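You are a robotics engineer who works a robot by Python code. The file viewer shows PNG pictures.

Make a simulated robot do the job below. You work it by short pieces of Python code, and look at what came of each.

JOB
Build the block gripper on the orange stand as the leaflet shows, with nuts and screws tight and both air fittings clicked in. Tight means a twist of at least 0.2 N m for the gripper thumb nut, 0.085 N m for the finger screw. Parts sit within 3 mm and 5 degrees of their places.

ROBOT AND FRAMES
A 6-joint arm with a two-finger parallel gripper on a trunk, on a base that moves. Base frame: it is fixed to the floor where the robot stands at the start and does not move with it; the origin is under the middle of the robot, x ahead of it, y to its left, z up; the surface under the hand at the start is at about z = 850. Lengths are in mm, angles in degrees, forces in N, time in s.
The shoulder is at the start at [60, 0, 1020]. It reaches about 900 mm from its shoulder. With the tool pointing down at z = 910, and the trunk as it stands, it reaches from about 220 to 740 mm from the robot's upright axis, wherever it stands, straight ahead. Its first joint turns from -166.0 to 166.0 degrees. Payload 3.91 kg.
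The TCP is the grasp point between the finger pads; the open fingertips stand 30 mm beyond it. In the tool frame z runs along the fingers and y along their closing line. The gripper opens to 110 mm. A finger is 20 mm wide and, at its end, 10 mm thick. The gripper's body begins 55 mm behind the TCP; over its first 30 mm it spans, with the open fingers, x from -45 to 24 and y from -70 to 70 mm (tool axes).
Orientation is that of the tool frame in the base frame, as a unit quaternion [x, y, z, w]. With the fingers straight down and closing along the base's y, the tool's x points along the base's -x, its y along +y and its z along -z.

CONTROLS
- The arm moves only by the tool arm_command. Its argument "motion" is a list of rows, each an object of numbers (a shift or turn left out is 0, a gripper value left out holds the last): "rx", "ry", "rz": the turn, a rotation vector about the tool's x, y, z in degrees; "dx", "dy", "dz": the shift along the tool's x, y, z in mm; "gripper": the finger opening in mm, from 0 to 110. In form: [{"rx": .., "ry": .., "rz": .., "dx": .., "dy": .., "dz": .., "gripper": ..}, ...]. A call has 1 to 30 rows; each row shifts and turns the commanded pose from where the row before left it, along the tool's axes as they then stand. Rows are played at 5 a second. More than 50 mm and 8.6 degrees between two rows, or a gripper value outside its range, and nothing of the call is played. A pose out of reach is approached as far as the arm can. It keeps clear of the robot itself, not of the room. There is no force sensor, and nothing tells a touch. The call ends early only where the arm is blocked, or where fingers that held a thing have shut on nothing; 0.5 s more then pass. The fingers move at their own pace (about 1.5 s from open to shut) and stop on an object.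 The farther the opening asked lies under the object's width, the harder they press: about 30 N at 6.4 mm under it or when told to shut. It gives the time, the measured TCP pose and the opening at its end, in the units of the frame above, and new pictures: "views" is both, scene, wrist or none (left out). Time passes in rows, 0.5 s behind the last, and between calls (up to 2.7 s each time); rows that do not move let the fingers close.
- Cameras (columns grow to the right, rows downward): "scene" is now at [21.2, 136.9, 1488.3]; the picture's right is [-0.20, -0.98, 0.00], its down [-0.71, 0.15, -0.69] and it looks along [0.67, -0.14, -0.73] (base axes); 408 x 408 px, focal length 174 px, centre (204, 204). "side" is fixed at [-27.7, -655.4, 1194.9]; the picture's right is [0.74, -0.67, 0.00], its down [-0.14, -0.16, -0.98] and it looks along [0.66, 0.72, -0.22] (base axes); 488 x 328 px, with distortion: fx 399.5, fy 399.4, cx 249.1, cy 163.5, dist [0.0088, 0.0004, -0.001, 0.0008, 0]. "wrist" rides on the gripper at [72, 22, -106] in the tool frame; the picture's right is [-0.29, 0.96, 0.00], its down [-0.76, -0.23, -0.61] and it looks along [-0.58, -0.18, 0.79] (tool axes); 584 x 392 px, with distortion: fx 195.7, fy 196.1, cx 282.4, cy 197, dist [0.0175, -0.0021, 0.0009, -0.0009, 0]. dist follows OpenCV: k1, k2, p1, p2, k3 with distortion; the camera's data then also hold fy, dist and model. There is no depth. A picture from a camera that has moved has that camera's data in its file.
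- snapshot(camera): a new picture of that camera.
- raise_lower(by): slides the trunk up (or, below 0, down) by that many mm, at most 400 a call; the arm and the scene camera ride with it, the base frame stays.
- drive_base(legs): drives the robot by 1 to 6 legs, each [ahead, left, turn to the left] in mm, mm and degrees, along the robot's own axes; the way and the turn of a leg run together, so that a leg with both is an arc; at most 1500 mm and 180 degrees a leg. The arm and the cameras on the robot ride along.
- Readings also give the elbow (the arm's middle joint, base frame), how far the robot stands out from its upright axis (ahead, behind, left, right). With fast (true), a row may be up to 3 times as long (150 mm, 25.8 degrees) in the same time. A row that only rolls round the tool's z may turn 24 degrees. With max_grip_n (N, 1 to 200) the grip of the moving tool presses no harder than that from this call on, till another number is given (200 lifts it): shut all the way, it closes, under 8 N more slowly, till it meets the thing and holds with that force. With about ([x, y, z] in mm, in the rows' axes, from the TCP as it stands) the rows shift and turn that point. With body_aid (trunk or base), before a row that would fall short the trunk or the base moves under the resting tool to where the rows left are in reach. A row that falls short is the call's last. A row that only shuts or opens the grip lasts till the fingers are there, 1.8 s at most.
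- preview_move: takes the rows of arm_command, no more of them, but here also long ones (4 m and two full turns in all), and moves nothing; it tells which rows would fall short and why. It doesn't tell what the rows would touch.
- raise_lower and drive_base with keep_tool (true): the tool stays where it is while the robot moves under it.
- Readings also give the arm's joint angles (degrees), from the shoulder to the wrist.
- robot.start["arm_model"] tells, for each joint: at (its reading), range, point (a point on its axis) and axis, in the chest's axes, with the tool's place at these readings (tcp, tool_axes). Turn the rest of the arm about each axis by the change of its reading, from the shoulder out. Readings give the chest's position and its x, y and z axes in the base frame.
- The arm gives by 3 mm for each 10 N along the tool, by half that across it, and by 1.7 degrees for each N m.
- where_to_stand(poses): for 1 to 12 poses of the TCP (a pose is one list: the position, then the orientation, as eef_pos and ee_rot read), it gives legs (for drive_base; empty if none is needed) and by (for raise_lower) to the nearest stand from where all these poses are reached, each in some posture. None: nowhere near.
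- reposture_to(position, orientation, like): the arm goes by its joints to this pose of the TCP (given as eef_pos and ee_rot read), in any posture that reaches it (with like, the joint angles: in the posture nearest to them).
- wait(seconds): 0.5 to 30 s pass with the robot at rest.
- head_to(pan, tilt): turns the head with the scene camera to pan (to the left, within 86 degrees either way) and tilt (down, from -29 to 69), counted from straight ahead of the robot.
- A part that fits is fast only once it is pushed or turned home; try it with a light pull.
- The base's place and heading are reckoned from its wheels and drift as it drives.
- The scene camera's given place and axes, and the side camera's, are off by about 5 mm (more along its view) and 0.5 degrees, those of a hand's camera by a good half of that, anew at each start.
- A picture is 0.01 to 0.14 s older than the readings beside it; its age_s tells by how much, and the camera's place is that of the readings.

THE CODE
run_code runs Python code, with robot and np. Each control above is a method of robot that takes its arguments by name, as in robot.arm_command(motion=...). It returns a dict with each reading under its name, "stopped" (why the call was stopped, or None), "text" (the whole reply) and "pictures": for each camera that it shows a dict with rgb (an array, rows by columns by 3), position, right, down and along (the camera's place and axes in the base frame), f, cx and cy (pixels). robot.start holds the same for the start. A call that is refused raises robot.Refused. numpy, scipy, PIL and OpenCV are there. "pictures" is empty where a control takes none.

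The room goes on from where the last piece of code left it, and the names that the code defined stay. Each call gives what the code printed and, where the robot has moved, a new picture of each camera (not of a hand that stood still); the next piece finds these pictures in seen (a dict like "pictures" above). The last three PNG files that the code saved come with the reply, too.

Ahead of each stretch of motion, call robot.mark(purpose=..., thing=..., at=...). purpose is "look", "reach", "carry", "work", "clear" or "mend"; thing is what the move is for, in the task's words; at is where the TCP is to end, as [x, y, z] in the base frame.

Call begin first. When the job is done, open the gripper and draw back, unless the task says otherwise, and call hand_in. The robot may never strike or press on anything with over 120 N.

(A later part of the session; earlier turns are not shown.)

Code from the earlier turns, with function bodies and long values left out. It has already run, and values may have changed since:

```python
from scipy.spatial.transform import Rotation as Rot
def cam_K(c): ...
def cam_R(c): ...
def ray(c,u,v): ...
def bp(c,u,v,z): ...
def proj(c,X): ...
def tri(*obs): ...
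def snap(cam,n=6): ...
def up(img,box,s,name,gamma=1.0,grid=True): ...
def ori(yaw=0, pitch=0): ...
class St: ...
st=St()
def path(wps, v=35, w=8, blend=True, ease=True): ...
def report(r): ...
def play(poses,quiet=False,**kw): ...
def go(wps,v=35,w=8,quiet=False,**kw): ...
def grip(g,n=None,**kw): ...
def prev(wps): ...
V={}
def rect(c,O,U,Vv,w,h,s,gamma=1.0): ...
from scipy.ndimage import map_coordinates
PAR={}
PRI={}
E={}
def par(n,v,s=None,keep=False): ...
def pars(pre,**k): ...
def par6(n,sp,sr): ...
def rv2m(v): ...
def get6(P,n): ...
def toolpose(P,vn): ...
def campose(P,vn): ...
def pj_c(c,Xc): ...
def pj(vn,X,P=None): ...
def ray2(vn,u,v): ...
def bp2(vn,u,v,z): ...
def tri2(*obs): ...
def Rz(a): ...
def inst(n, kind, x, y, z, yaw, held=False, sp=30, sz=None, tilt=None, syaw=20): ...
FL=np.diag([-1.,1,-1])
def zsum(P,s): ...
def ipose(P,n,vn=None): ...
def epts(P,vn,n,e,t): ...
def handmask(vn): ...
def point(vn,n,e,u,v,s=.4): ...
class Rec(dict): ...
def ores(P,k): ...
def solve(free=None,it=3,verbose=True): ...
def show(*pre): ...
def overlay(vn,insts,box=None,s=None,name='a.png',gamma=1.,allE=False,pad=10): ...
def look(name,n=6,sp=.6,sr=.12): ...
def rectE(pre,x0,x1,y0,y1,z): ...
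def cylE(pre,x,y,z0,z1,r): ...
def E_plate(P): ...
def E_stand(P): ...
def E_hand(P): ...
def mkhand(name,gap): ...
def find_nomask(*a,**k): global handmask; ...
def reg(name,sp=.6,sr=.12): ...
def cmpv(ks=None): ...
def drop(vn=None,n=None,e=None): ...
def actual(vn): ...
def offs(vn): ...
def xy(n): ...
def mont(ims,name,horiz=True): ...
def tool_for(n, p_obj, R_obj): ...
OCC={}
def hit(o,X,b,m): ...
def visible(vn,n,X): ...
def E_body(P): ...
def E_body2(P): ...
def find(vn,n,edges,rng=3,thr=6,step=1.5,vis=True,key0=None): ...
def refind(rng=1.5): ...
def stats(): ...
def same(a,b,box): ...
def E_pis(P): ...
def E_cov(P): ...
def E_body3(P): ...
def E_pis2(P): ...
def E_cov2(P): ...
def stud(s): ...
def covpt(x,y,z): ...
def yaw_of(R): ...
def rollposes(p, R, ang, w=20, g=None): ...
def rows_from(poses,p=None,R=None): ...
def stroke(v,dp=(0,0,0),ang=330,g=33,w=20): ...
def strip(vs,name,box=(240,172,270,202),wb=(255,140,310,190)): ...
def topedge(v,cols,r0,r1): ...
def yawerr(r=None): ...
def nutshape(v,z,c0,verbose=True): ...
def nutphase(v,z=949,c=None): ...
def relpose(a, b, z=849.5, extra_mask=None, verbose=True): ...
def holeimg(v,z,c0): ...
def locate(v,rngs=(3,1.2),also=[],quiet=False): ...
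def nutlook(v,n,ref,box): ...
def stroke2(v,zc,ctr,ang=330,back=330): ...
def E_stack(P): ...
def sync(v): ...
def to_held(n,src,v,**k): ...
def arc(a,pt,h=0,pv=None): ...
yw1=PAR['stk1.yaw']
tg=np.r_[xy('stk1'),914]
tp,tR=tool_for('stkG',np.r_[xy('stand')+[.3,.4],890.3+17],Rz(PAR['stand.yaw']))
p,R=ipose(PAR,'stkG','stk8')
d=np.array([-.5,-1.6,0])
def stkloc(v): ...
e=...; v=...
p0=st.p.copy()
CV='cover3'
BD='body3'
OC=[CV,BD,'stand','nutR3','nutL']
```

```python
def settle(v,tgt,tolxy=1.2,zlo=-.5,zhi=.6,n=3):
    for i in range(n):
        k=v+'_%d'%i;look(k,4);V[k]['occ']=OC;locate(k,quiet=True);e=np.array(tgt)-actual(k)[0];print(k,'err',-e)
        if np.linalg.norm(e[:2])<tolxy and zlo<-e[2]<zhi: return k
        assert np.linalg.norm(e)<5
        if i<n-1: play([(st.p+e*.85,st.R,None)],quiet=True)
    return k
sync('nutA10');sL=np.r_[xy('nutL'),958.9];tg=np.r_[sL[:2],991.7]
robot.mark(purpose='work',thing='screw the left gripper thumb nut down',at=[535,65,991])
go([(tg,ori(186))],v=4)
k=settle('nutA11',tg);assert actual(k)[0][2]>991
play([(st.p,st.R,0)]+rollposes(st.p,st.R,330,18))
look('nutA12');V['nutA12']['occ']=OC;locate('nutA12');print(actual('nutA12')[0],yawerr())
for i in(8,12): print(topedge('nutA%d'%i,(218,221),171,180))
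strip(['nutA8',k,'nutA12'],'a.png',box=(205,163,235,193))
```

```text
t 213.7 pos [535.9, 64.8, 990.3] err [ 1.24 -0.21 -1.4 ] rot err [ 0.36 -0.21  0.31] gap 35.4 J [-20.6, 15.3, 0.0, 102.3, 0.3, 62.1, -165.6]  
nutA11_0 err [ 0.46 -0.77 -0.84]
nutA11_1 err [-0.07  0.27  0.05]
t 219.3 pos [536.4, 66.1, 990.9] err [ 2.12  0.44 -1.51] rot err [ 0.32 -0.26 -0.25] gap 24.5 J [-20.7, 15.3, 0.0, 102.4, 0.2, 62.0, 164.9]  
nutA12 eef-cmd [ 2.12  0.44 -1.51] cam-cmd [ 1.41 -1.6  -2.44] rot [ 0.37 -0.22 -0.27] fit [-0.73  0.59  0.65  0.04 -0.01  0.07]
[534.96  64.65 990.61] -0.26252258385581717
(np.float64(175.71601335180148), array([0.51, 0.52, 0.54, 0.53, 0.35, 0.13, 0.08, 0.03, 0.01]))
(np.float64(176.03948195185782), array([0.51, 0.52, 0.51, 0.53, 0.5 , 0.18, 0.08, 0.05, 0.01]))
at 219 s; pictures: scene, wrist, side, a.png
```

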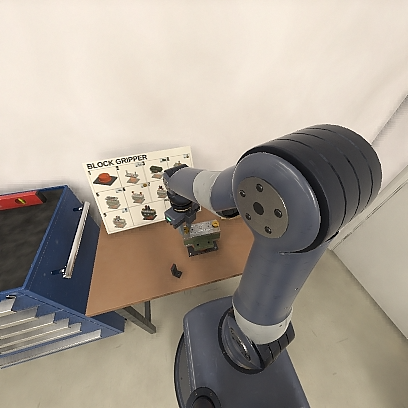

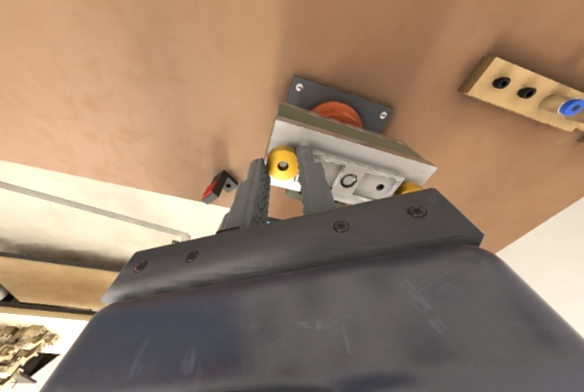

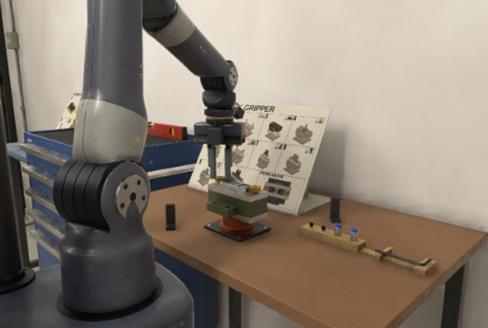

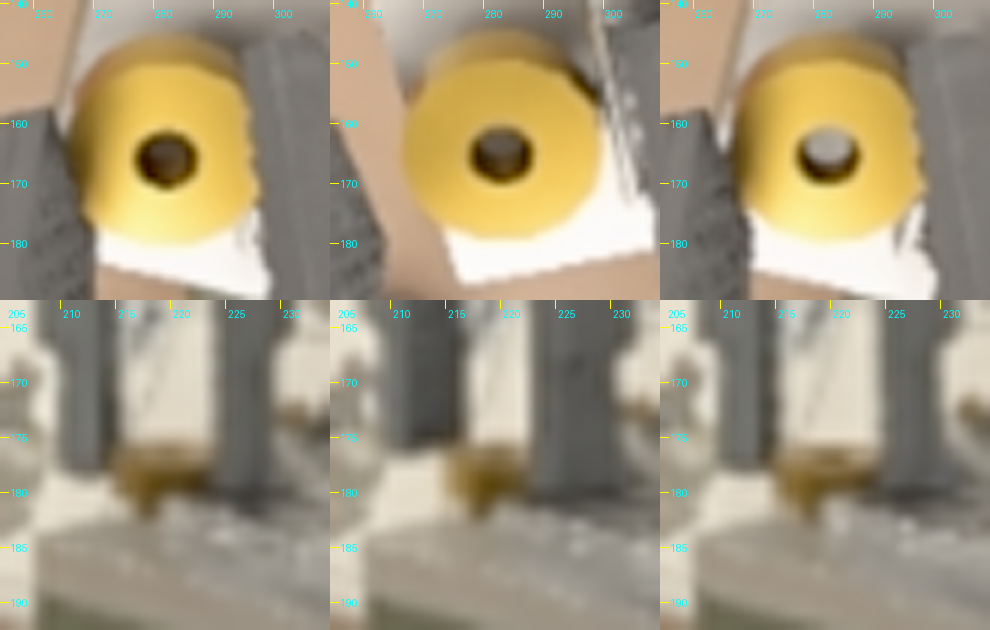

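```python
def regrip(v,tg,back,yaw0):
    p1=st.p+[0,0,5]
    play([(st.p,st.R,33),(p1,st.R,None),(p1,st.R,None)]+rollposes(p1,st.R,-back,24),quiet=True)
    look(v,4);V[v]['occ']=OC;locate(v,quiet=True);sync(v)
    go([(tg+[0,0,.4],ori(yaw0))],v=4,quiet=True)
    return settle(v,tg)
tg=np.r_[sL[:2],991.0]
k=regrip('nutA13',tg,330,186);assert actual(k)[0][2]>990.4
vs=[]
play([(st.p,st.R,0)]+rollposes(st.p,st.R,330,16))
look('nutA14');V['nutA14']['occ']=OC;locate('nutA14');print(actual('nutA14')[0],yawerr())
grip(33)
look('nutA15');V['nutA15']['occ']=OC;locate('nutA15');print(actual('nutA15')[0],yawerr());relpose('nutA14','nutA15')
for i in(12,14,15): print(topedge('nutA%d'%i,(218,221),171,180))
for v in('nutA12',k,'nutA14','nutA15'): holeimg(v,949.8,sL);nutshape(v,949.8,sL)
strip(['nutA12',k,'nutA14','nutA15'],'a.png',box=(205,163,235,193))
```

```text
nutA13_0 err [-0.16  0.54  0.66]
nutA13_1 err [0.16 0.02 0.2 ]
t 230.2 pos [536.3, 64.9, 989.9] err [ 1.5   0.36 -0.94] rot err [-0.07 -0.14  0.  ] gap 24.7 J [-21.0, 15.4, 0.0, 102.3, -0.1, 62.2, 165.0]  
nutA14 eef-cmd [ 1.5   0.36 -0.94] cam-cmd [-0.08  0.49 -0.82] rot [-0.11 -0.11  0.08] fit [ 0.1  -0.34  0.55  0.14  0.03  0.2 ]
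[534.82  64.69 990.56] 0.041332567184873034
t 230.7 pos [535.1, 66.5, 990.3] err [ 0.3   1.96 -0.54] rot err [-0.11 -0.04 -0.47] gap 32.7 J [-21.1, 15.4, 0.0, 102.3, -0.1, 62.1, 165.7]  
nutA15 eef-cmd [ 0.3   1.96 -0.54] cam-cmd [-1.02  0.84 -1.01] rot [-0.02  0.02 -0.39] fit [ 0.21  0.08  0.31  0.11 -0.02  0.16]
[533.99  65.46 990.14] -0.4329943949900321
nutA14 nutA15 80 [-1.02  0.68 -0.52  0.02  0.02 -0.55] res 0.09 reading [ 0.09  0.13 -0.48]
(np.float64(176.03948195185782), array([0.51, 0.52, 0.51, 0.53, 0.5 , 0.18, 0.08, 0.05, 0.01]))
(np.float64(176.24675601186328), array([0.52, 0.52, 0.51, 0.53, 0.51, 0.26, 0.1 , 0.06, 0.02]))
(np.float64(176.32387925030707), array([0.52, 0.52, 0.52, 0.54, 0.52, 0.27, 0.12, 0.08, 0.02]))
nutA12 crescent mm 2.96 tan 0.54
nutA12 yaw -144.0 [534.51  64.69] {8: (0.02, 24.2), 10: (0.08, 12.6), 12: (0.13, 12.4), 14: (0.12, 13.1), 16: (0.09, 12.9)}
nutA13_1 crescent mm 3.50 tan 0.54
nutA13_1 yaw -174.0 [534.33  65.06] {8: (0.04, 26.0), 10: (0.05, 27.2), 12: (0.02, 23.9), 14: (0.1, 10.8), 16: (0.02, 8.9)}
nutA14 crescent mm 2.75 tan 0.54
nutA14 yaw -144.0 [534.78  65.05] {8: (0.05, 27.0), 10: (0.08, 31.1), 12: (0.1, 1.4), 14: (0.11, 4.6), 16: (0.09, 5.1)}
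nutA15 crescent mm 2.79 tan 0.54
nutA15 yaw -144.0 [534.85  64.85] {8: (0.04, 20.7), 10: (0.04, 8.6), 12: (0.04, 7.2), 14: (0.12, 3.2), 16: (0.03, 7.9)}
at 231 s; pictures: scene, wrist, side, a.png
```

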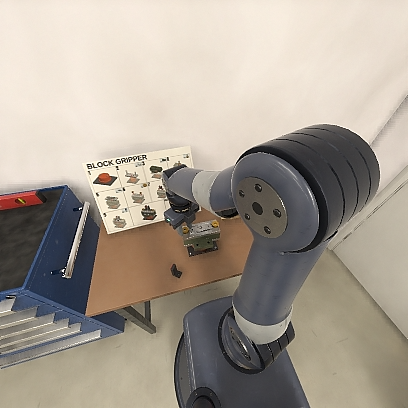

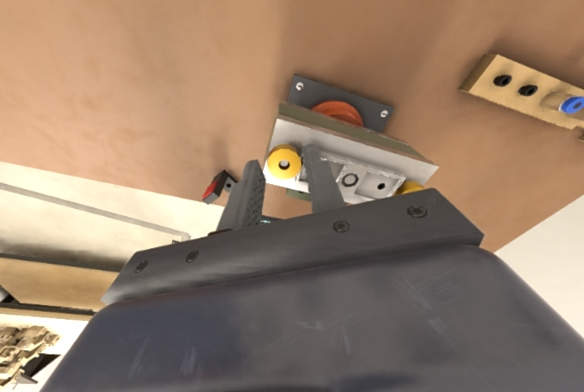

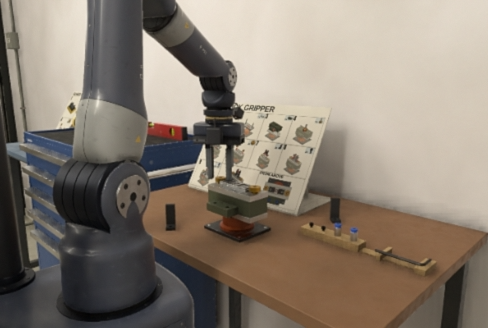

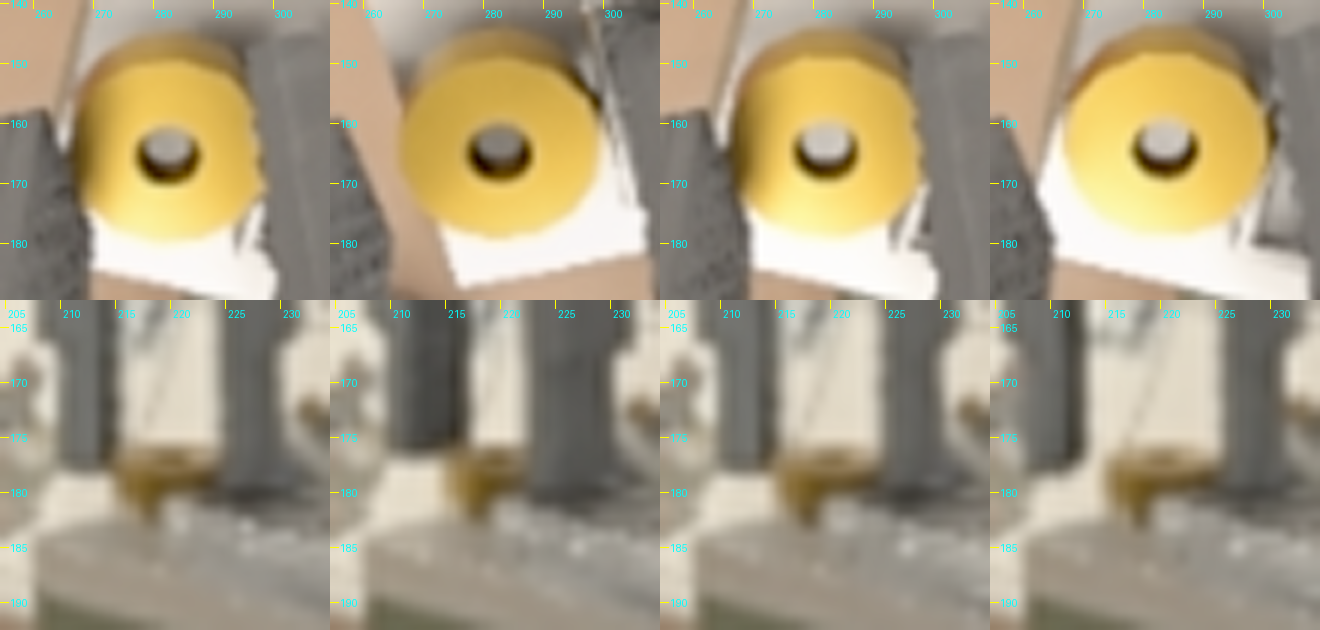

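```python
nutshape('nutA10',949.8,xy('nutR3'));nutshape('nutA3',949.8,xy('nutR'))
mont([up(V['body6']['rgb'],(10,0,150,75),5,None,.6),up(V['plate4']['rgb'],(350,0,450,60),6,None,.6)],'a.png')
mont([up(V['body4']['rgb'],(95,0,185,65),8,None,.6),up(V['cov1']['rgb'],(30,30,165,115),6,None,.6)],'b.png')
mont([up(V['body6']['rgb'],(450,160,545,220),8,None,.6),up(V['body1']['rgb'],(85,198,145,255),8,None,.6)],'c.png')
```

```text
nutA10 yaw -174.0 [539.34 -48.86] {8: (0.01, 14.4), 10: (0.03, 8.6), 12: (0.03, 2.6), 14: (0.08, 15.5), 16: (0.06, 19.8)}
nutA3 yaw -174.0 [539.02 -48.49] {8: (0.01, 35.5), 10: (0.02, 26.7), 12: (0.02, 7.6), 14: (0.09, 13.4), 16: (0.02, 1.2)}
at 231 s; pictures: a.png, b.png, c.png
```

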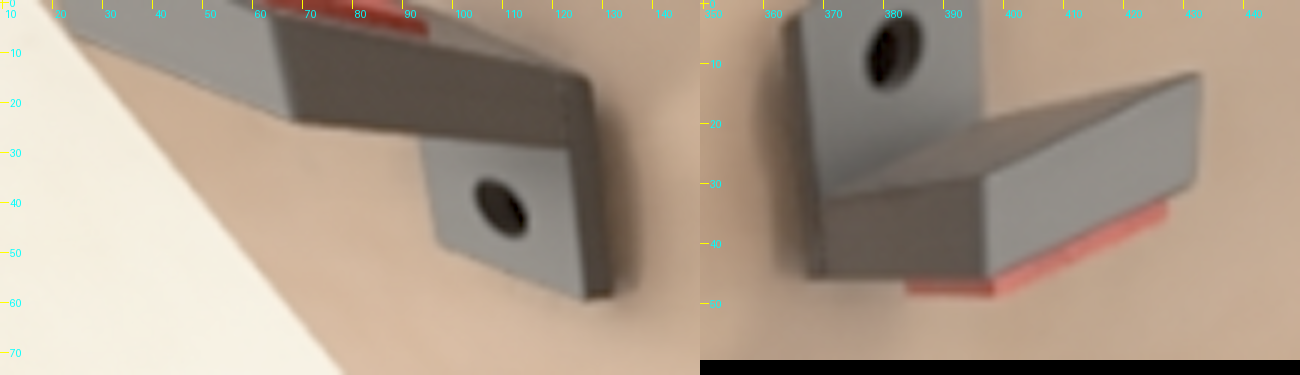

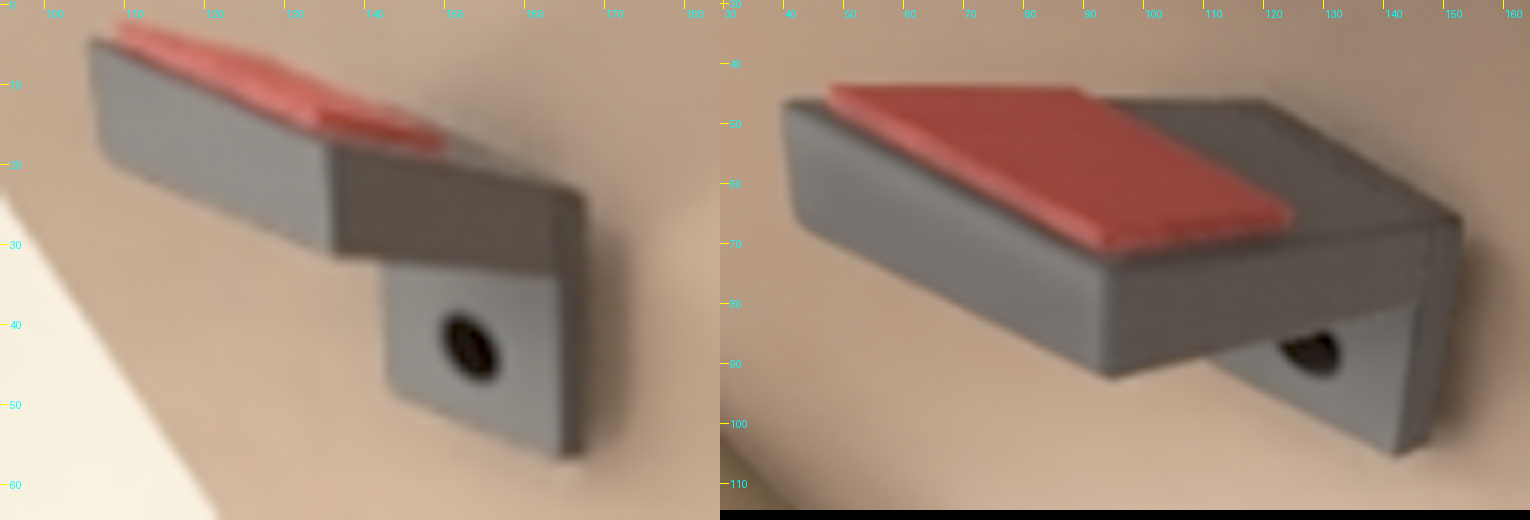

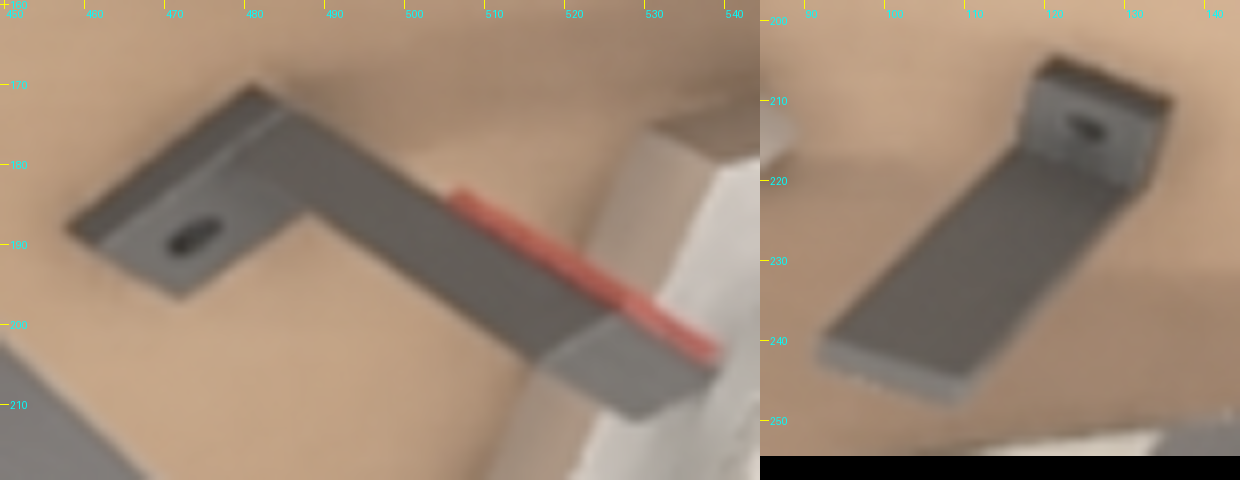

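```python
pars('fg',x0=(-9,2),x1=(21,2),xb=(12,2),w=(11,1),fh=(7,2),H=(56,4),hr=(3.4,.6))
def E_fg(P):
    x0,x1,xb,w,fh,H=[P['fg.'+k] for k in('x0','x1','xb','w','fh','H')]
    d={**rectE('t',xb,x1,-w,w,H),**rectE('f',x0,xb,-w,w,fh),**rectE('b',x0,x1,-w,w,0),'h':('C',(0,0,fh),P['fg.hr']),'hc':('P',(0,0,fh))}
    for s,n in((1,'p'),(-1,'m')):
        d['vi'+n]=('L',(x1,s*w,0),(x1,s*w,H));d['vb'+n]=('L',(xb,s*w,fh),(xb,s*w,H));d['ci'+n]=('P',(x1,s*w,H));d['cb'+n]=('P',(xb,s*w,H));d['cf'+n]=('P',(x0,s*w,fh))
    return d
E['fing']=E_fg
OCC['fing']=lambda P:[((P['fg.x0'],-P['fg.w'],0),(P['fg.x1'],P['fg.w'],P['fg.fh'])),((P['fg.xb'],-P['fg.w'],0),(P['fg.x1'],P['fg.w'],P['fg.H']))]
a=bp2('body4',153.3,42.8,856.5);inst('fgA0','fing',a[0],a[1],849.5,54,sz=1)
a=bp2('body6',473.7,189,856.5);inst('fgB0','fing',a[0],a[1],849.5,40,sz=1)
for e,u,v in(('hc',153.3,42.8),('cim',135.5,17.3),('cbm',136.3,31.4),('cip',105.6,4),('cfm',164.3,56.6)): point('body4','fgA0',e,u,v,.8)
for e,u,v in(('hc',109.8,41),('cbm',68,24),('cfm',126.4,59.5)): point('body6','fgA0',e,u,v,.8)
for e,u,v in(('hc',381.7,7.8),('cbm',396.5,28.3),('cim',397.3,55.7),('cbp',432.7,11.5)): point('plate4','fgA0',e,u,v,.8)
for e,u,v in(('hc',473.7,189),('cip',527,198.5),('cbp',516.7,204.7),('cbm',529,212),('cfm',472,196.8)): point('body6','fgB0',e,u,v,.8)
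for e,u,v in(('cip',39.6,46.5),('cim',93.5,73.3),('cbm',95,92.5),('cfm',142,105.7)): point('cov1','fgB0',e,u,v,.8)
point('body1','fgB0','hc',125.3,213.5,.8)
solve(['fg'],it=5)
FE=['txm','typ','tym','fxm','fyp','fym','bxm','byp','bym','vbp','vbm',('vip',.05,.5),('vim',.05,.5),'h']
for rng in(1.5,1.1):
    for v in('body4','body6','plate4','cov3'): find(v,'fgA0',FE,rng)
    for v in('body4','body6','cov1','body1'): find(v,'fgB0',FE,rng)
    solve(['fg'])
show('fg','fgA0','fgB0')
mont([overlay('body4',['fgA0'],name=None,s=7,gamma=.6),overlay('cov1',['fgB0'],name=None,s=6,gamma=.6)],'a.png')
```

```text
median px 0.37 n 44
median px 0.19 n 1137
median px 0.2 n 1144
fg x0=-8.83(0.1) x1=20.98(0.1) xb=11.14(0.1) w=10.45(0.0) fh=8.08(0.2) H=56.12(0.2) hr=3.75(0.1)
fgA0 x=423.94(0.1) y=112.57(0.1) yaw=55.74(0.2) z=849.62(0.2)
fgB0 x=746.21(0.1) y=-116.56(0.1) yaw=48.79(0.2) z=848.60(0.1)
at 231 s; pictures: a.png
```

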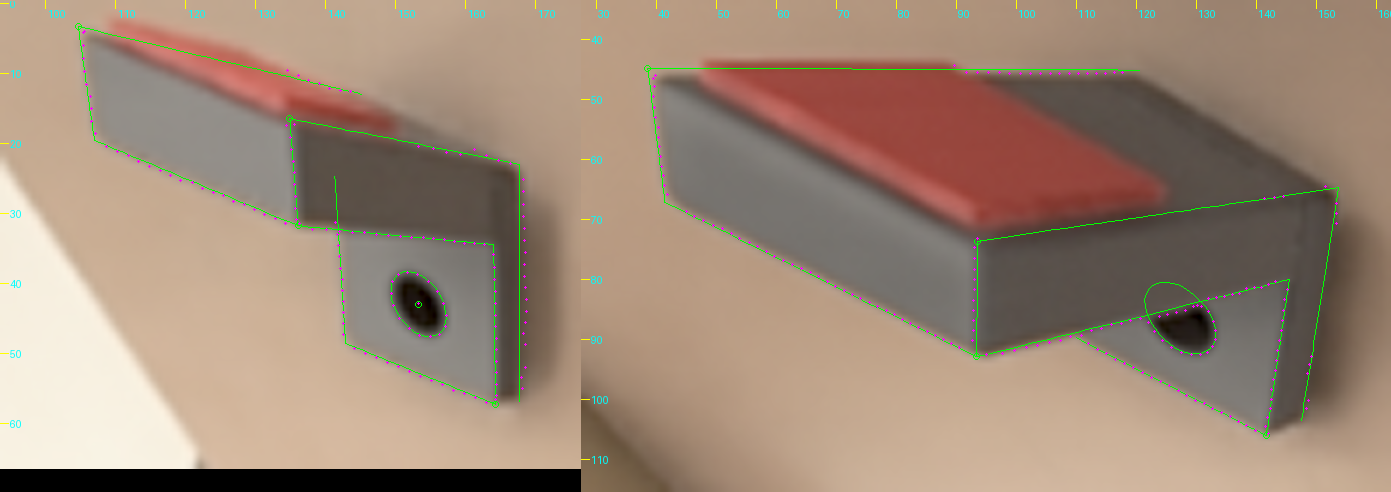

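```python
def ipt(n,x,y,z,v=None):
    p,R=ipose(PAR,n,v);return p+R@np.array([x,y,z],float)
sync('nutA15');tg=ipt('fgA0',16,0,66);ya=PAR['fgA0.yaw']
robot.mark(purpose='reach',thing='first finger',at=[float(a) for a in tg])
p0=st.p.copy()
go([(p0+[0,0,22],st.R,33),([470,110,1008],ori(-50),36),(tg+[0,0,58],ori(ya-6),38),(tg+[0,0,32],ori(ya),38)],v=22,w=8.4)
look('fa1');V['fa1']['occ']=OC+['fgA0']
for rng in(4,2,1.2): find('fa1','fgA0',FE,rng);solve(['v_fa1.'],verbose=False)
locate('fa1',(2,1.2),also=['fgA0']);show('fgA0')
overlay('fa1',['fgA0'],name='a.png',s=9,gamma=.6)
```

```text
t 236.5 pos [434.8, 126.7, 947.4] err [ 1.86  0.91 -0.22] rot err [ 0.01 -0.26  0.06] gap 38.9 J [-39.2, 12.1, 0.0, 115.6, 0.0, 52.0, -16.6]  
fa1 eef-cmd [ 1.86  0.91 -0.22] cam-cmd [ 2.66  0.4  -0.74] rot [ 0.11 -0.28  0.05] fit [-0.27  0.15  0.43  0.09  0.09  0.03]
fgA0 x=424.02(0.1) y=112.53(0.0) yaw=55.66(0.2) z=849.79(0.1)
at 237 s; pictures: scene, wrist, side, a.png
```

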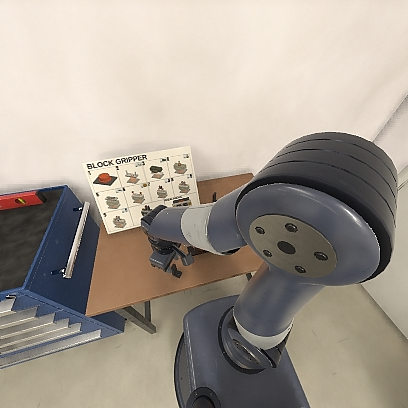

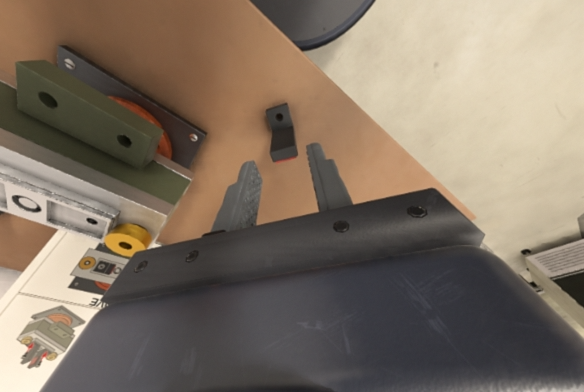

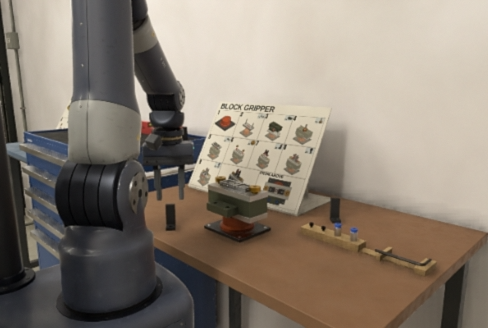

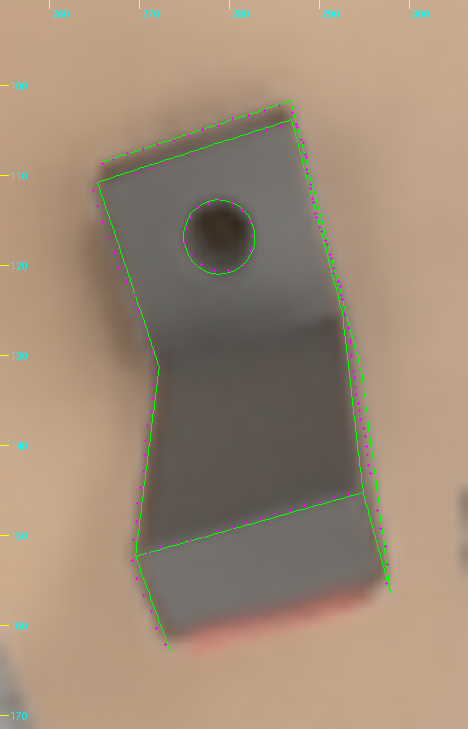

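```python
sync('fa1');tg=ipt('fgA0',16,0,66);ya=PAR['fgA0.yaw']
go([(tg+[0,0,22],ori(ya),33),(tg,ori(ya),33)],v=14)
grip(0)
def heldfing(v,n):
    look(v);inst(n,'fing',-16,0,-66,0,held=True,sp=3,sz=1,tilt=.4,syaw=.3)
    for rng in(3,1.5,1.1): find(v,n,['txm','fxm','fyp','fym','vbp','vbm','h'],rng);solve([n],verbose=False)
    show(n);cmpv([v])
heldfing('fa2','fgAH')
def pocket(s): return ipt(CV,s*PAR['cv.sx'],0,PAR['cv.pz']),Rz(PAR[CV+'.yaw']+(180 if s>0 else 0))
pp,pR=pocket(-1);tp,tR=tool_for('fgAH',pp+[0,0,10],pR);print(pp,tp)
robot.mark(purpose='carry',thing='first finger into the right pocket',at=[float(tp[0]),float(tp[1]),float(tp[2]-10)])
p0=st.p.copy()
go([(p0+[0,0,50],st.R),(p0+[12,-25,128],ori(68)),(tp+[-6,6,14],ori(91)),(tp+[0,0,6],tR),(tp,tR)],v=22,w=7)
def fingloc(v,n,pp,draw=True):
    look(v);V[v]['occ']=OC+[n];locate(v)
    for rng in(1.5,1.1):
        find(v,n,['txm','fxm','fyp','fym','vbp','vbm','h'],rng)
        for m in('nutR3','nutL'): find(v,m,['top'],rng)
        solve([n,'v_'+v+'.'],verbose=False)
    p,R=ipose(PAR,n,v);show(n);print('off',p-pp,Rot.from_matrix(R).as_euler('xyz',degrees=True))
    if draw: mont([overlay(v,[n,CV,BD,'nutR3','nutL'],name=None,s=5,gamma=.7),overlay(v+'_s',[n],name=None,s=12,allE=True,gamma=.7)],'a.png')
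    return p-pp
PRI['nutL.z']=(949.8,.3);PAR['nutL.z']=949.8;drop(n='nutL')
for v in [k for k in V if k.startswith('nutA1') and len(k)>5 and k[5].isdigit() and not k.startswith('nutA15')]: drop(v)
for m in('nutR3','nutL'): find('nutA15',m,['top'],2)
e=fingloc('fa3','fgAH',pp)
solve([CV,BD,'nutR3','nutL','v_fa3','v_fa1','v_nutA15']);show(CV,BD,'nutR3','nutL');pp,pR=pocket(-1);print(ipose(PAR,'fgAH','fa3')[0]-pp)
```

```text
t 237.7 pos [431.7, 125.6, 915.3] err [-1.34 -0.14 -0.49] rot err [-0.51 -0.01  0.13] gap 32.6 J [-39.7, 16.3, 0.0, 118.1, -0.5, 45.8, -15.7]  
t 238.2 pos [433.0, 125.5, 915.3] err [-0.04 -0.24 -0.49] rot err [-0.51 -0.01  0.13] gap 21.0 J [-39.5, 16.5, 0.0, 118.0, -0.5, 45.8, -15.8]  
fgAH x=-16.75(0.3) y=0.76(0.1) yaw=0.08(0.3) z=-63.73(0.7) ta=-0.15(0.4) tb=0.46(0.3)
fa2 eef-cmd [-0.04 -0.24 -0.49] cam-cmd [-0.25 -0.95 -1.05] rot [-0.58 -0.11  0.01] fit [0. 0. 0. 0. 0. 0.]
[538.6  -22.51 954.69] [ 538.72   -6.24 1028.54]
t 241.7 pos [538.8, -8.1, 1030.5] err [ 0.08 -1.86  1.96] rot err [-0.14 -0.   -0.09] gap 21.0 J [-8.8, 9.8, 0.0, 101.1, 0.4, 69.1, -84.0]  
fa3 eef-cmd [ 0.08 -1.86  1.96] cam-cmd [-2.2  -2.25  1.26] rot [-0.22 -0.17 -0.03] fit [ 0.75  0.09  0.08  0.29  0.01 -0.04]
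fgAH x=-17.21(0.2) y=0.65(0.1) yaw=0.28(0.3) z=-63.03(0.6) ta=-0.32(0.3) tb=1.10(0.3)
off [-1.21 -2.56 11.93] [-0.34  0.55 93.12]
median px 0.2 n 861
cover3 x=537.04(0.2) y=9.03(0.1) yaw=92.52(0.1) z=937.78(0.2)
body3 x=537.13(0.2) y=9.11(0.2) yaw=91.84(0.3)
nutR3 x=538.96(0.3) y=-48.00(0.3) yaw=0.00(0.0) z=949.88(0.2)
nutL x=535.18(0.3) y=65.41(0.3) yaw=0.00(0.0) z=949.91(0.3)
[-1.17 -2.71 12.08]
at 242 s; pictures: scene, wrist, side, a.png
```

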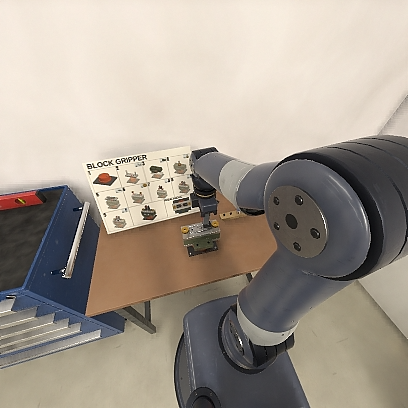

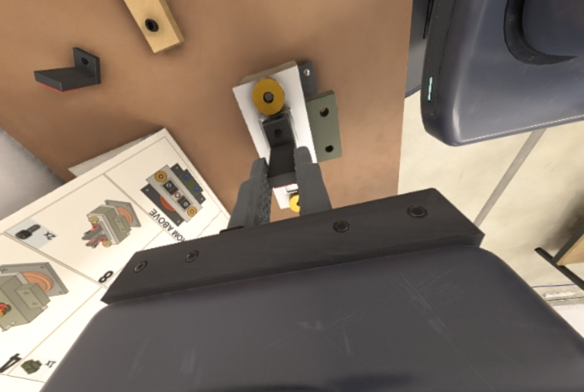

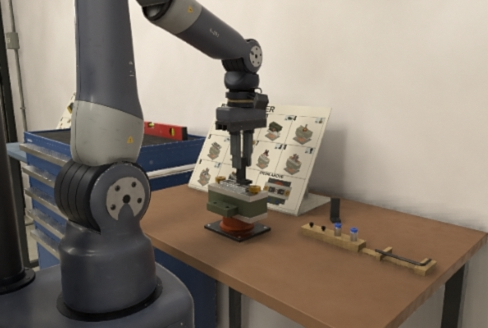

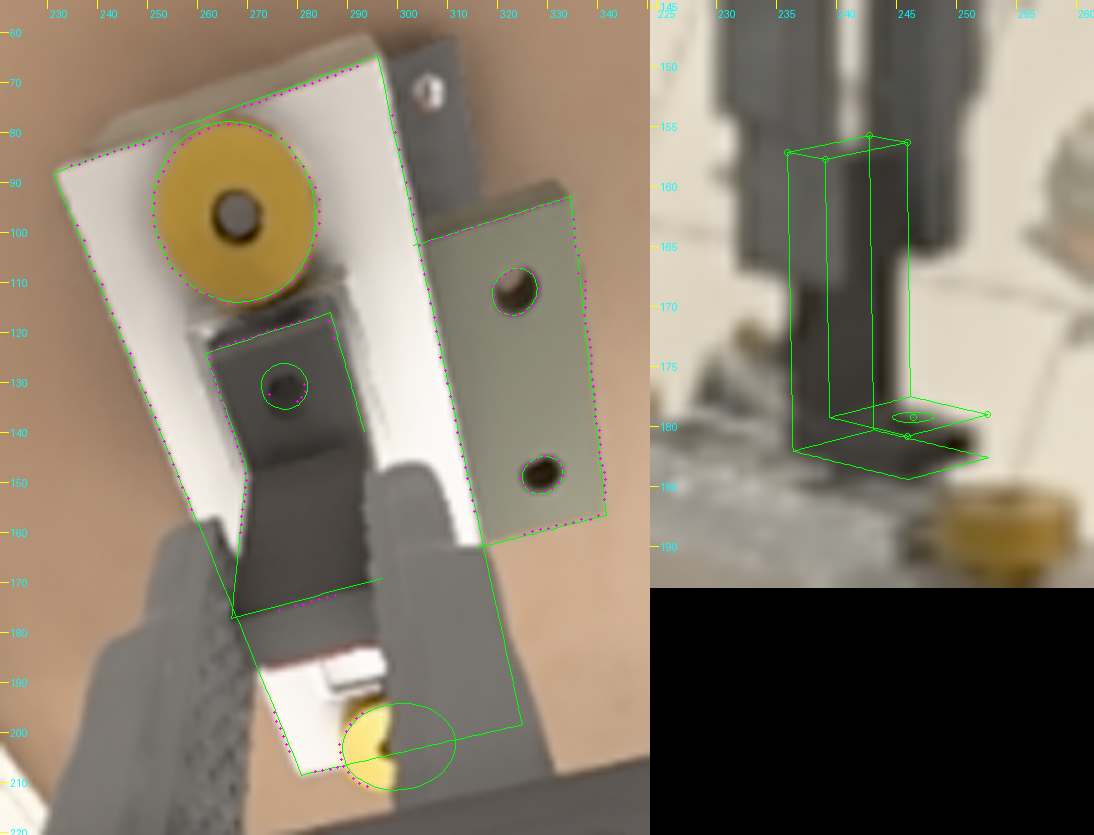

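```python
def darkcentroid(v,u0,v0,r,inv=False):
    g=(V[v]['rgb'].astype(float).mean(2));s=np.arange(-r,r+.01,.2)
    for _ in range(4):
        xs,ys=np.meshgrid(u0+s,v0+s);I=map_coordinates(g,[ys,xs],order=1);rr=np.hypot(xs-u0,ys-v0)
        if inv: I=-I
        bg=np.median(I[(rr>r-1)&(rr<r)]);lo=np.percentile(I[rr<r],10);w=((bg-I)/(bg-lo)>.35)&(rr<r);u0,v0=xs[w].mean(),ys[w].mean()
    return u0,v0
def heldfing(v,n,src):
    drop(n=n);tp,tR=actual(v);z=(tp[2]+V[v]['tp'][2])/2;Rh=FL@tR.T;tb=np.degrees(np.arctan2(Rh[0,2],Rh[2,2]))
    inst(n,'fing',-16,0,PAR[src+'.z']-z,0,held=True,sp=3,sz=.2,tilt=.15,syaw=.2);par(n+'.tb',tb,.15)
    u=pj(v,[ipt(n,0,0,8,v)])[0];u=darkcentroid(v,*u,6);point(v,n,'hc',*u,.2);solve([n],verbose=False)
    for rng in(1.5,1.1): find(v,n,['txm','bxm','fyp','fym','vbp','vbm'],rng);solve([n],verbose=False)
    show(n);cmpv([v])
heldfing('fa2','fgAH','fgA0');u=darkcentroid('fa1',278.7,116.4,5.5);print(u,pj('fa1',[ipt('fgA0',0,0,8)]))
p,R=ipose(PAR,'fgAH','fa3');print(p-pp,Rot.from_matrix(R).as_euler('xyz',degrees=True))
mont([overlay('fa2',['fgAH'],name=None,s=8,gamma=.6,allE=True),overlay('fa3',['fgAH'],name=None,s=8,gamma=.6,allE=True),overlay('fa3_s',['fgAH'],name=None,s=14,allE=True,gamma=.7)],'a.png')
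```

```text
fgAH x=-14.75(0.1) y=0.50(0.1) yaw=-0.04(0.2) z=-65.24(0.2) ta=0.02(0.1) tb=-0.54(0.1)
fa2 eef-cmd [-0.04 -0.24 -0.49] cam-cmd [-0.25 -0.95 -1.05] rot [-0.58 -0.11  0.01] fit [0. 0. 0. 0. 0. 0.]
(np.float64(278.92995120509494), np.float64(116.74429692429403)) [[278.83 116.84]]
[-1.14 -0.23  9.88] [-0.   -0.99 92.73]
at 242 s; pictures: a.png
```

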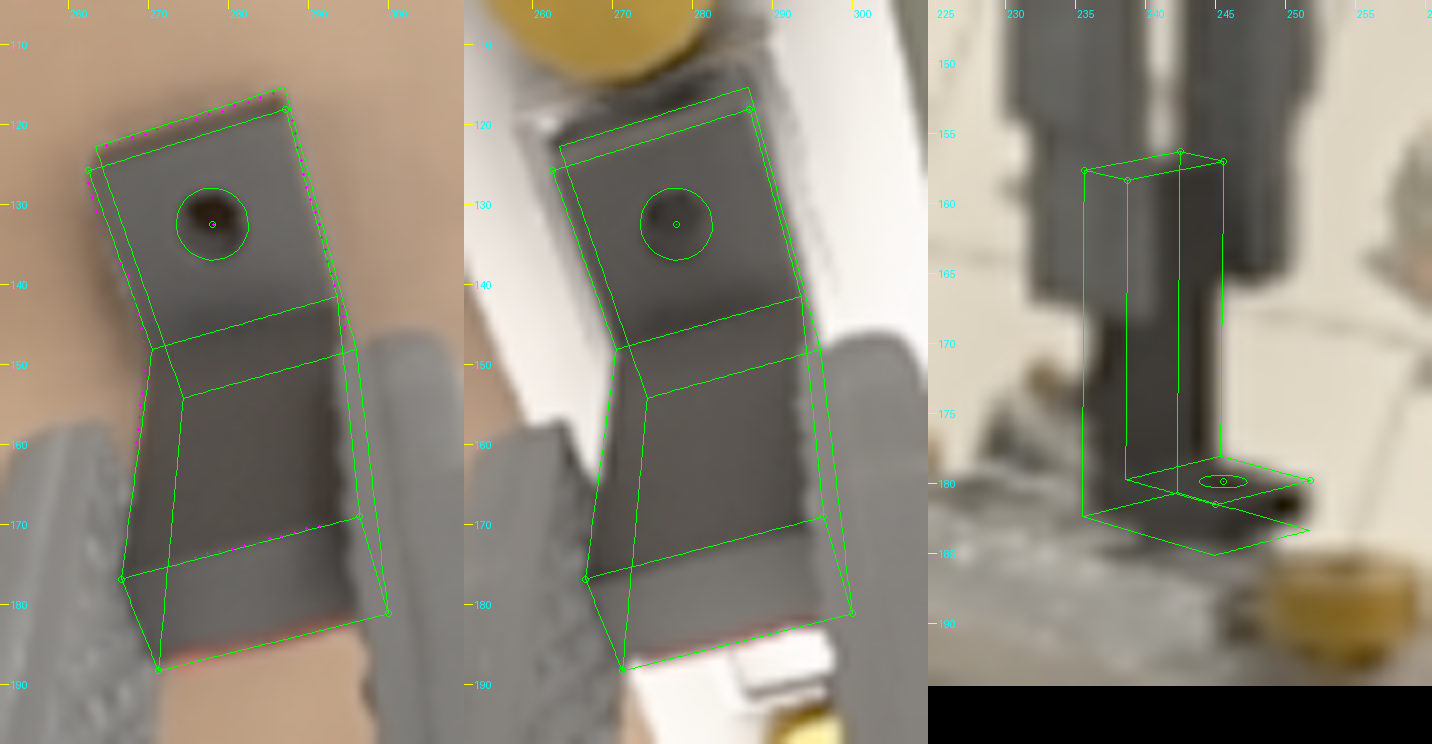

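```python
sync('fa3');tp,tR=tool_for('fgAH',pp,pR)
play([(tp+[0,0,7],tR,None),(tp+[0,0,4.5],tR,None),(tp+[0,0,2],tR,None),(tp+[0,0,0],tR,None)])
def fingloc(v,n,pp,draw=True):
    look(v);V[v]['occ']=OC+[n];locate(v,quiet=True)
    for rng in(1.5,1.1):
        for m in('nutR3','nutL'): find(v,m,['top'],rng)
        solve(['v_'+v+'.'],verbose=False)
    p,R=ipose(PAR,n,v);cmpv([v]);print('off',p-pp,Rot.from_matrix(R).as_euler('xyz',degrees=True))
    if draw: mont([overlay(v,[n],name=None,s=8,gamma=.7,allE=True,pad=18),overlay(v+'_s',[n],name=None,s=14,allE=True,gamma=.7)],'a.png')
    return p-pp
e=fingloc('fa4','fgAH',pp)
```

```text
t 242.7 pos [538.9, -5.0, 1025.6] err [0.71 1.52 5.71] rot err [-0.03 -0.21  0.35] gap 21.0 J [-9.7, 10.5, 0.0, 101.5, -0.6, 68.0, -82.8]  
fa4 eef-cmd [0.71 1.52 5.71] cam-cmd [0.21 1.98 5.19] rot [-0.01 -0.19  0.3 ] fit [-0.54 -0.77 -0.26  0.06  0.06 -0.06]
off [-0.13  1.27  4.91] [-0.13 -0.04 92.76]
at 243 s; pictures: scene, wrist, side, a.png
```

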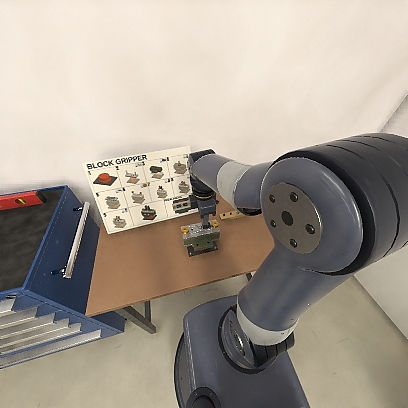

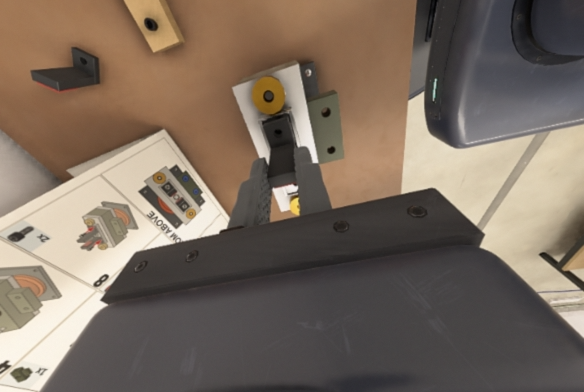

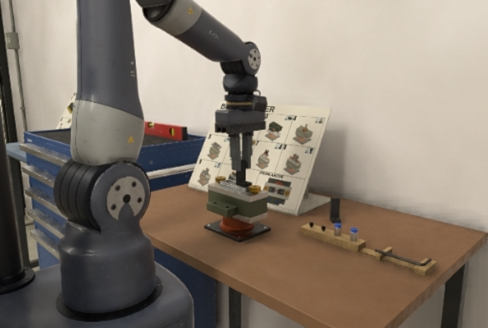

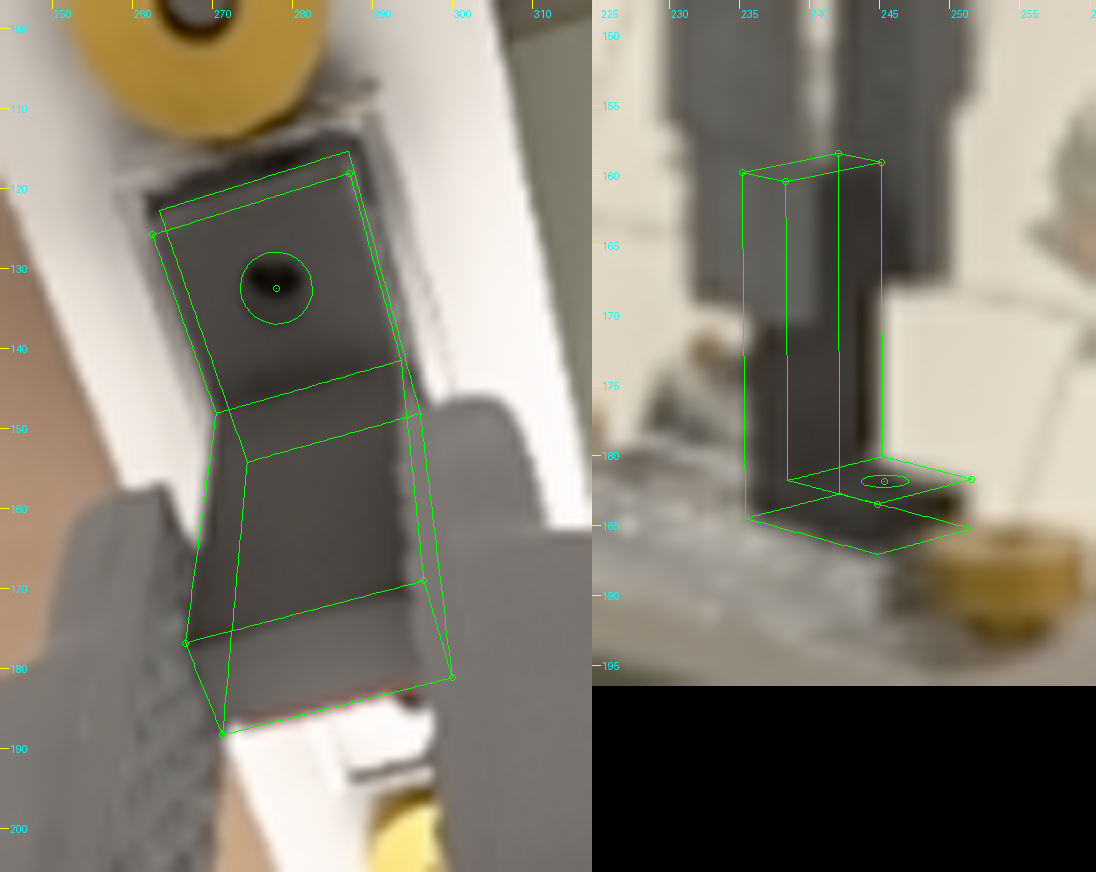

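```python
p0=st.p.copy()
play([(p0+[0,-.6,3.8],st.R,None),(p0+[.1,-1.4,3.8],st.R,None),(p0+[.1,-1.4,1.2],st.R,None)])
e=fingloc('fa5','fgAH',pp)
```

```text
t 243.6 pos [538.7, -6.9, 1020.3] err [ 0.41  1.02 -0.79] rot err [-0.12  0.35  0.19] gap 21.0 J [-9.4, 10.8, 0.0, 101.7, -0.6, 67.8, -83.1]  
fa5 eef-cmd [ 0.41  1.02 -0.79] cam-cmd [-0.7   0.91 -0.48] rot [-0.03  0.27  0.18] fit [ 0.31 -0.32  0.09  0.06  0.03  0.  ]
off [-0.58 -0.78  0.8 ] [ 0.29 -0.04 92.71]
at 244 s; pictures: scene, wrist, side, a.png
```

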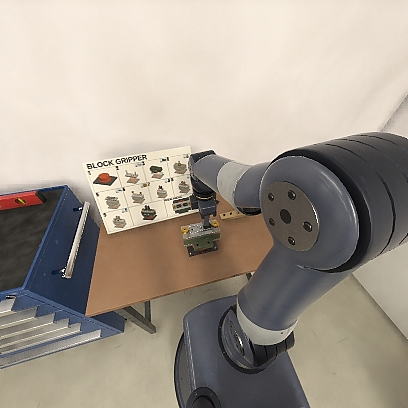

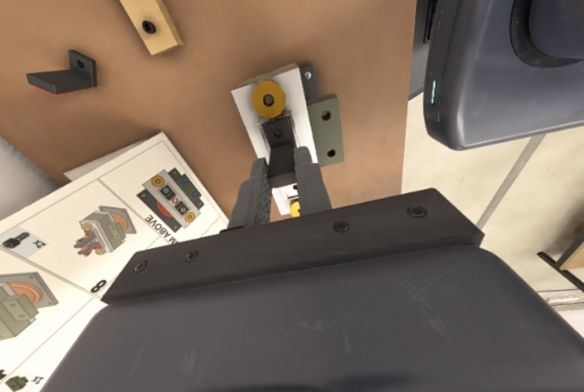

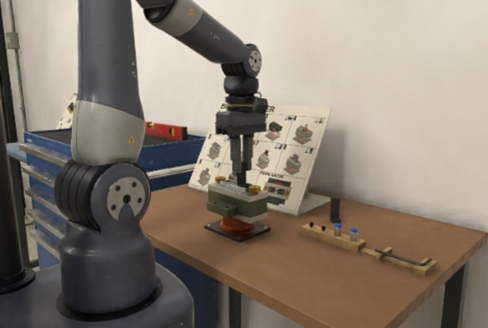

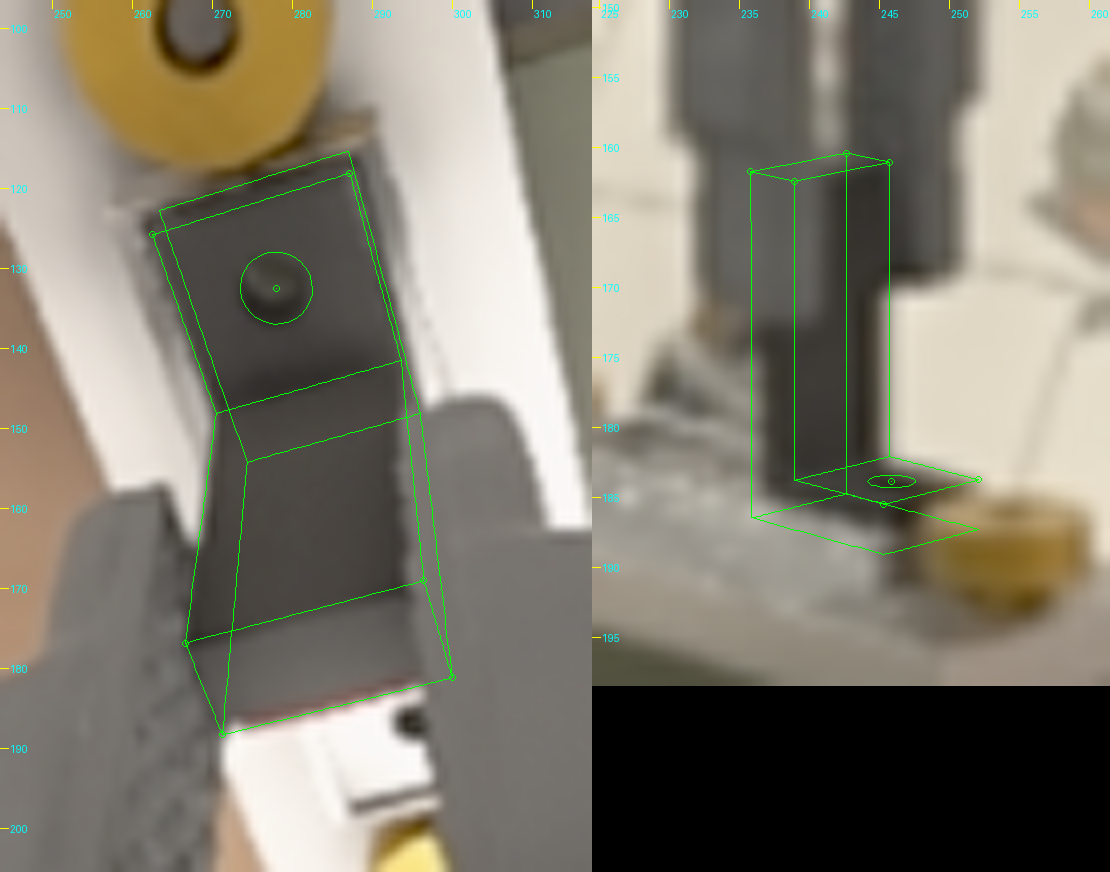

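```python
p1=st.p+[.4,.5,-.8]
play([(p1,st.R,None),(p1,st.R,None)],quiet=True)
e=fingloc('fa6','fgAH',pp,False)
robot.mark(purpose='clear',thing='first finger',at=[539,-7,1052])
play([(st.p,st.R,33)],quiet=True)
tg=ipt('fgB0',16,0,66);yb=PAR['fgB0.yaw']
robot.mark(purpose='reach',thing='second finger',at=[float(a) for a in tg])
p0=st.p.copy()
go([(p0+[0,0,30],st.R,34),(p0+[60,-40,34],ori(82),36),(tg+[-10,0,75],ori(yb+2),38),(tg+[0,0,32],ori(yb),38)],v=28,w=8.4)
look('fb1');V['fb1']['occ']=OC+['fgB0']
for rng in(4,2,1.2): find('fb1','fgB0',FE,rng);solve(['v_fb1.'],verbose=False)
solve(['v_fb1.','fgB0'],verbose=False);cmpv(['fb1']);show('fgB0')
inst('fgA','fing',*(pp+e),PAR[CV+'.yaw'],sp=.6,sz=.5,syaw=1)
mont([overlay('fb1',['fgB0'],name=None,s=9,gamma=.6),overlay('fb1_s',['fgA'],name=None,s=14,allE=True,gamma=.7)],'a.png')
```

```text
fa6 eef-cmd [ 0.01  0.82 -0.09] cam-cmd [-0.11  1.22  0.49] rot [-0.29  0.28  0.17] fit [-0.63 -0.76 -0.03  0.07  0.03 -0.01]
off [-0.54 -0.7   0.91] [ 0.31  0.21 92.69]
t 248.4 pos [757.5, -102.6, 945.7] err [ 0.75  1.92 -0.9 ] rot err [-0.24  0.52  0.24] gap 38.8 J [4.3, 46.9, 0.0, 62.2, -0.2, 71.2, -53.1]  
fb1 eef-cmd [ 0.75  1.92 -0.9 ] cam-cmd [-0.19  2.49 -1.01] rot [-0.22  0.41  0.06] fit [ 0.95 -1.38 -0.31 -0.05  0.03  0.05]
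fgB0 x=746.18(0.1) y=-116.53(0.0) yaw=48.65(0.2) z=848.60(0.1)
at 248 s; pictures: scene, wrist, side, a.png
```

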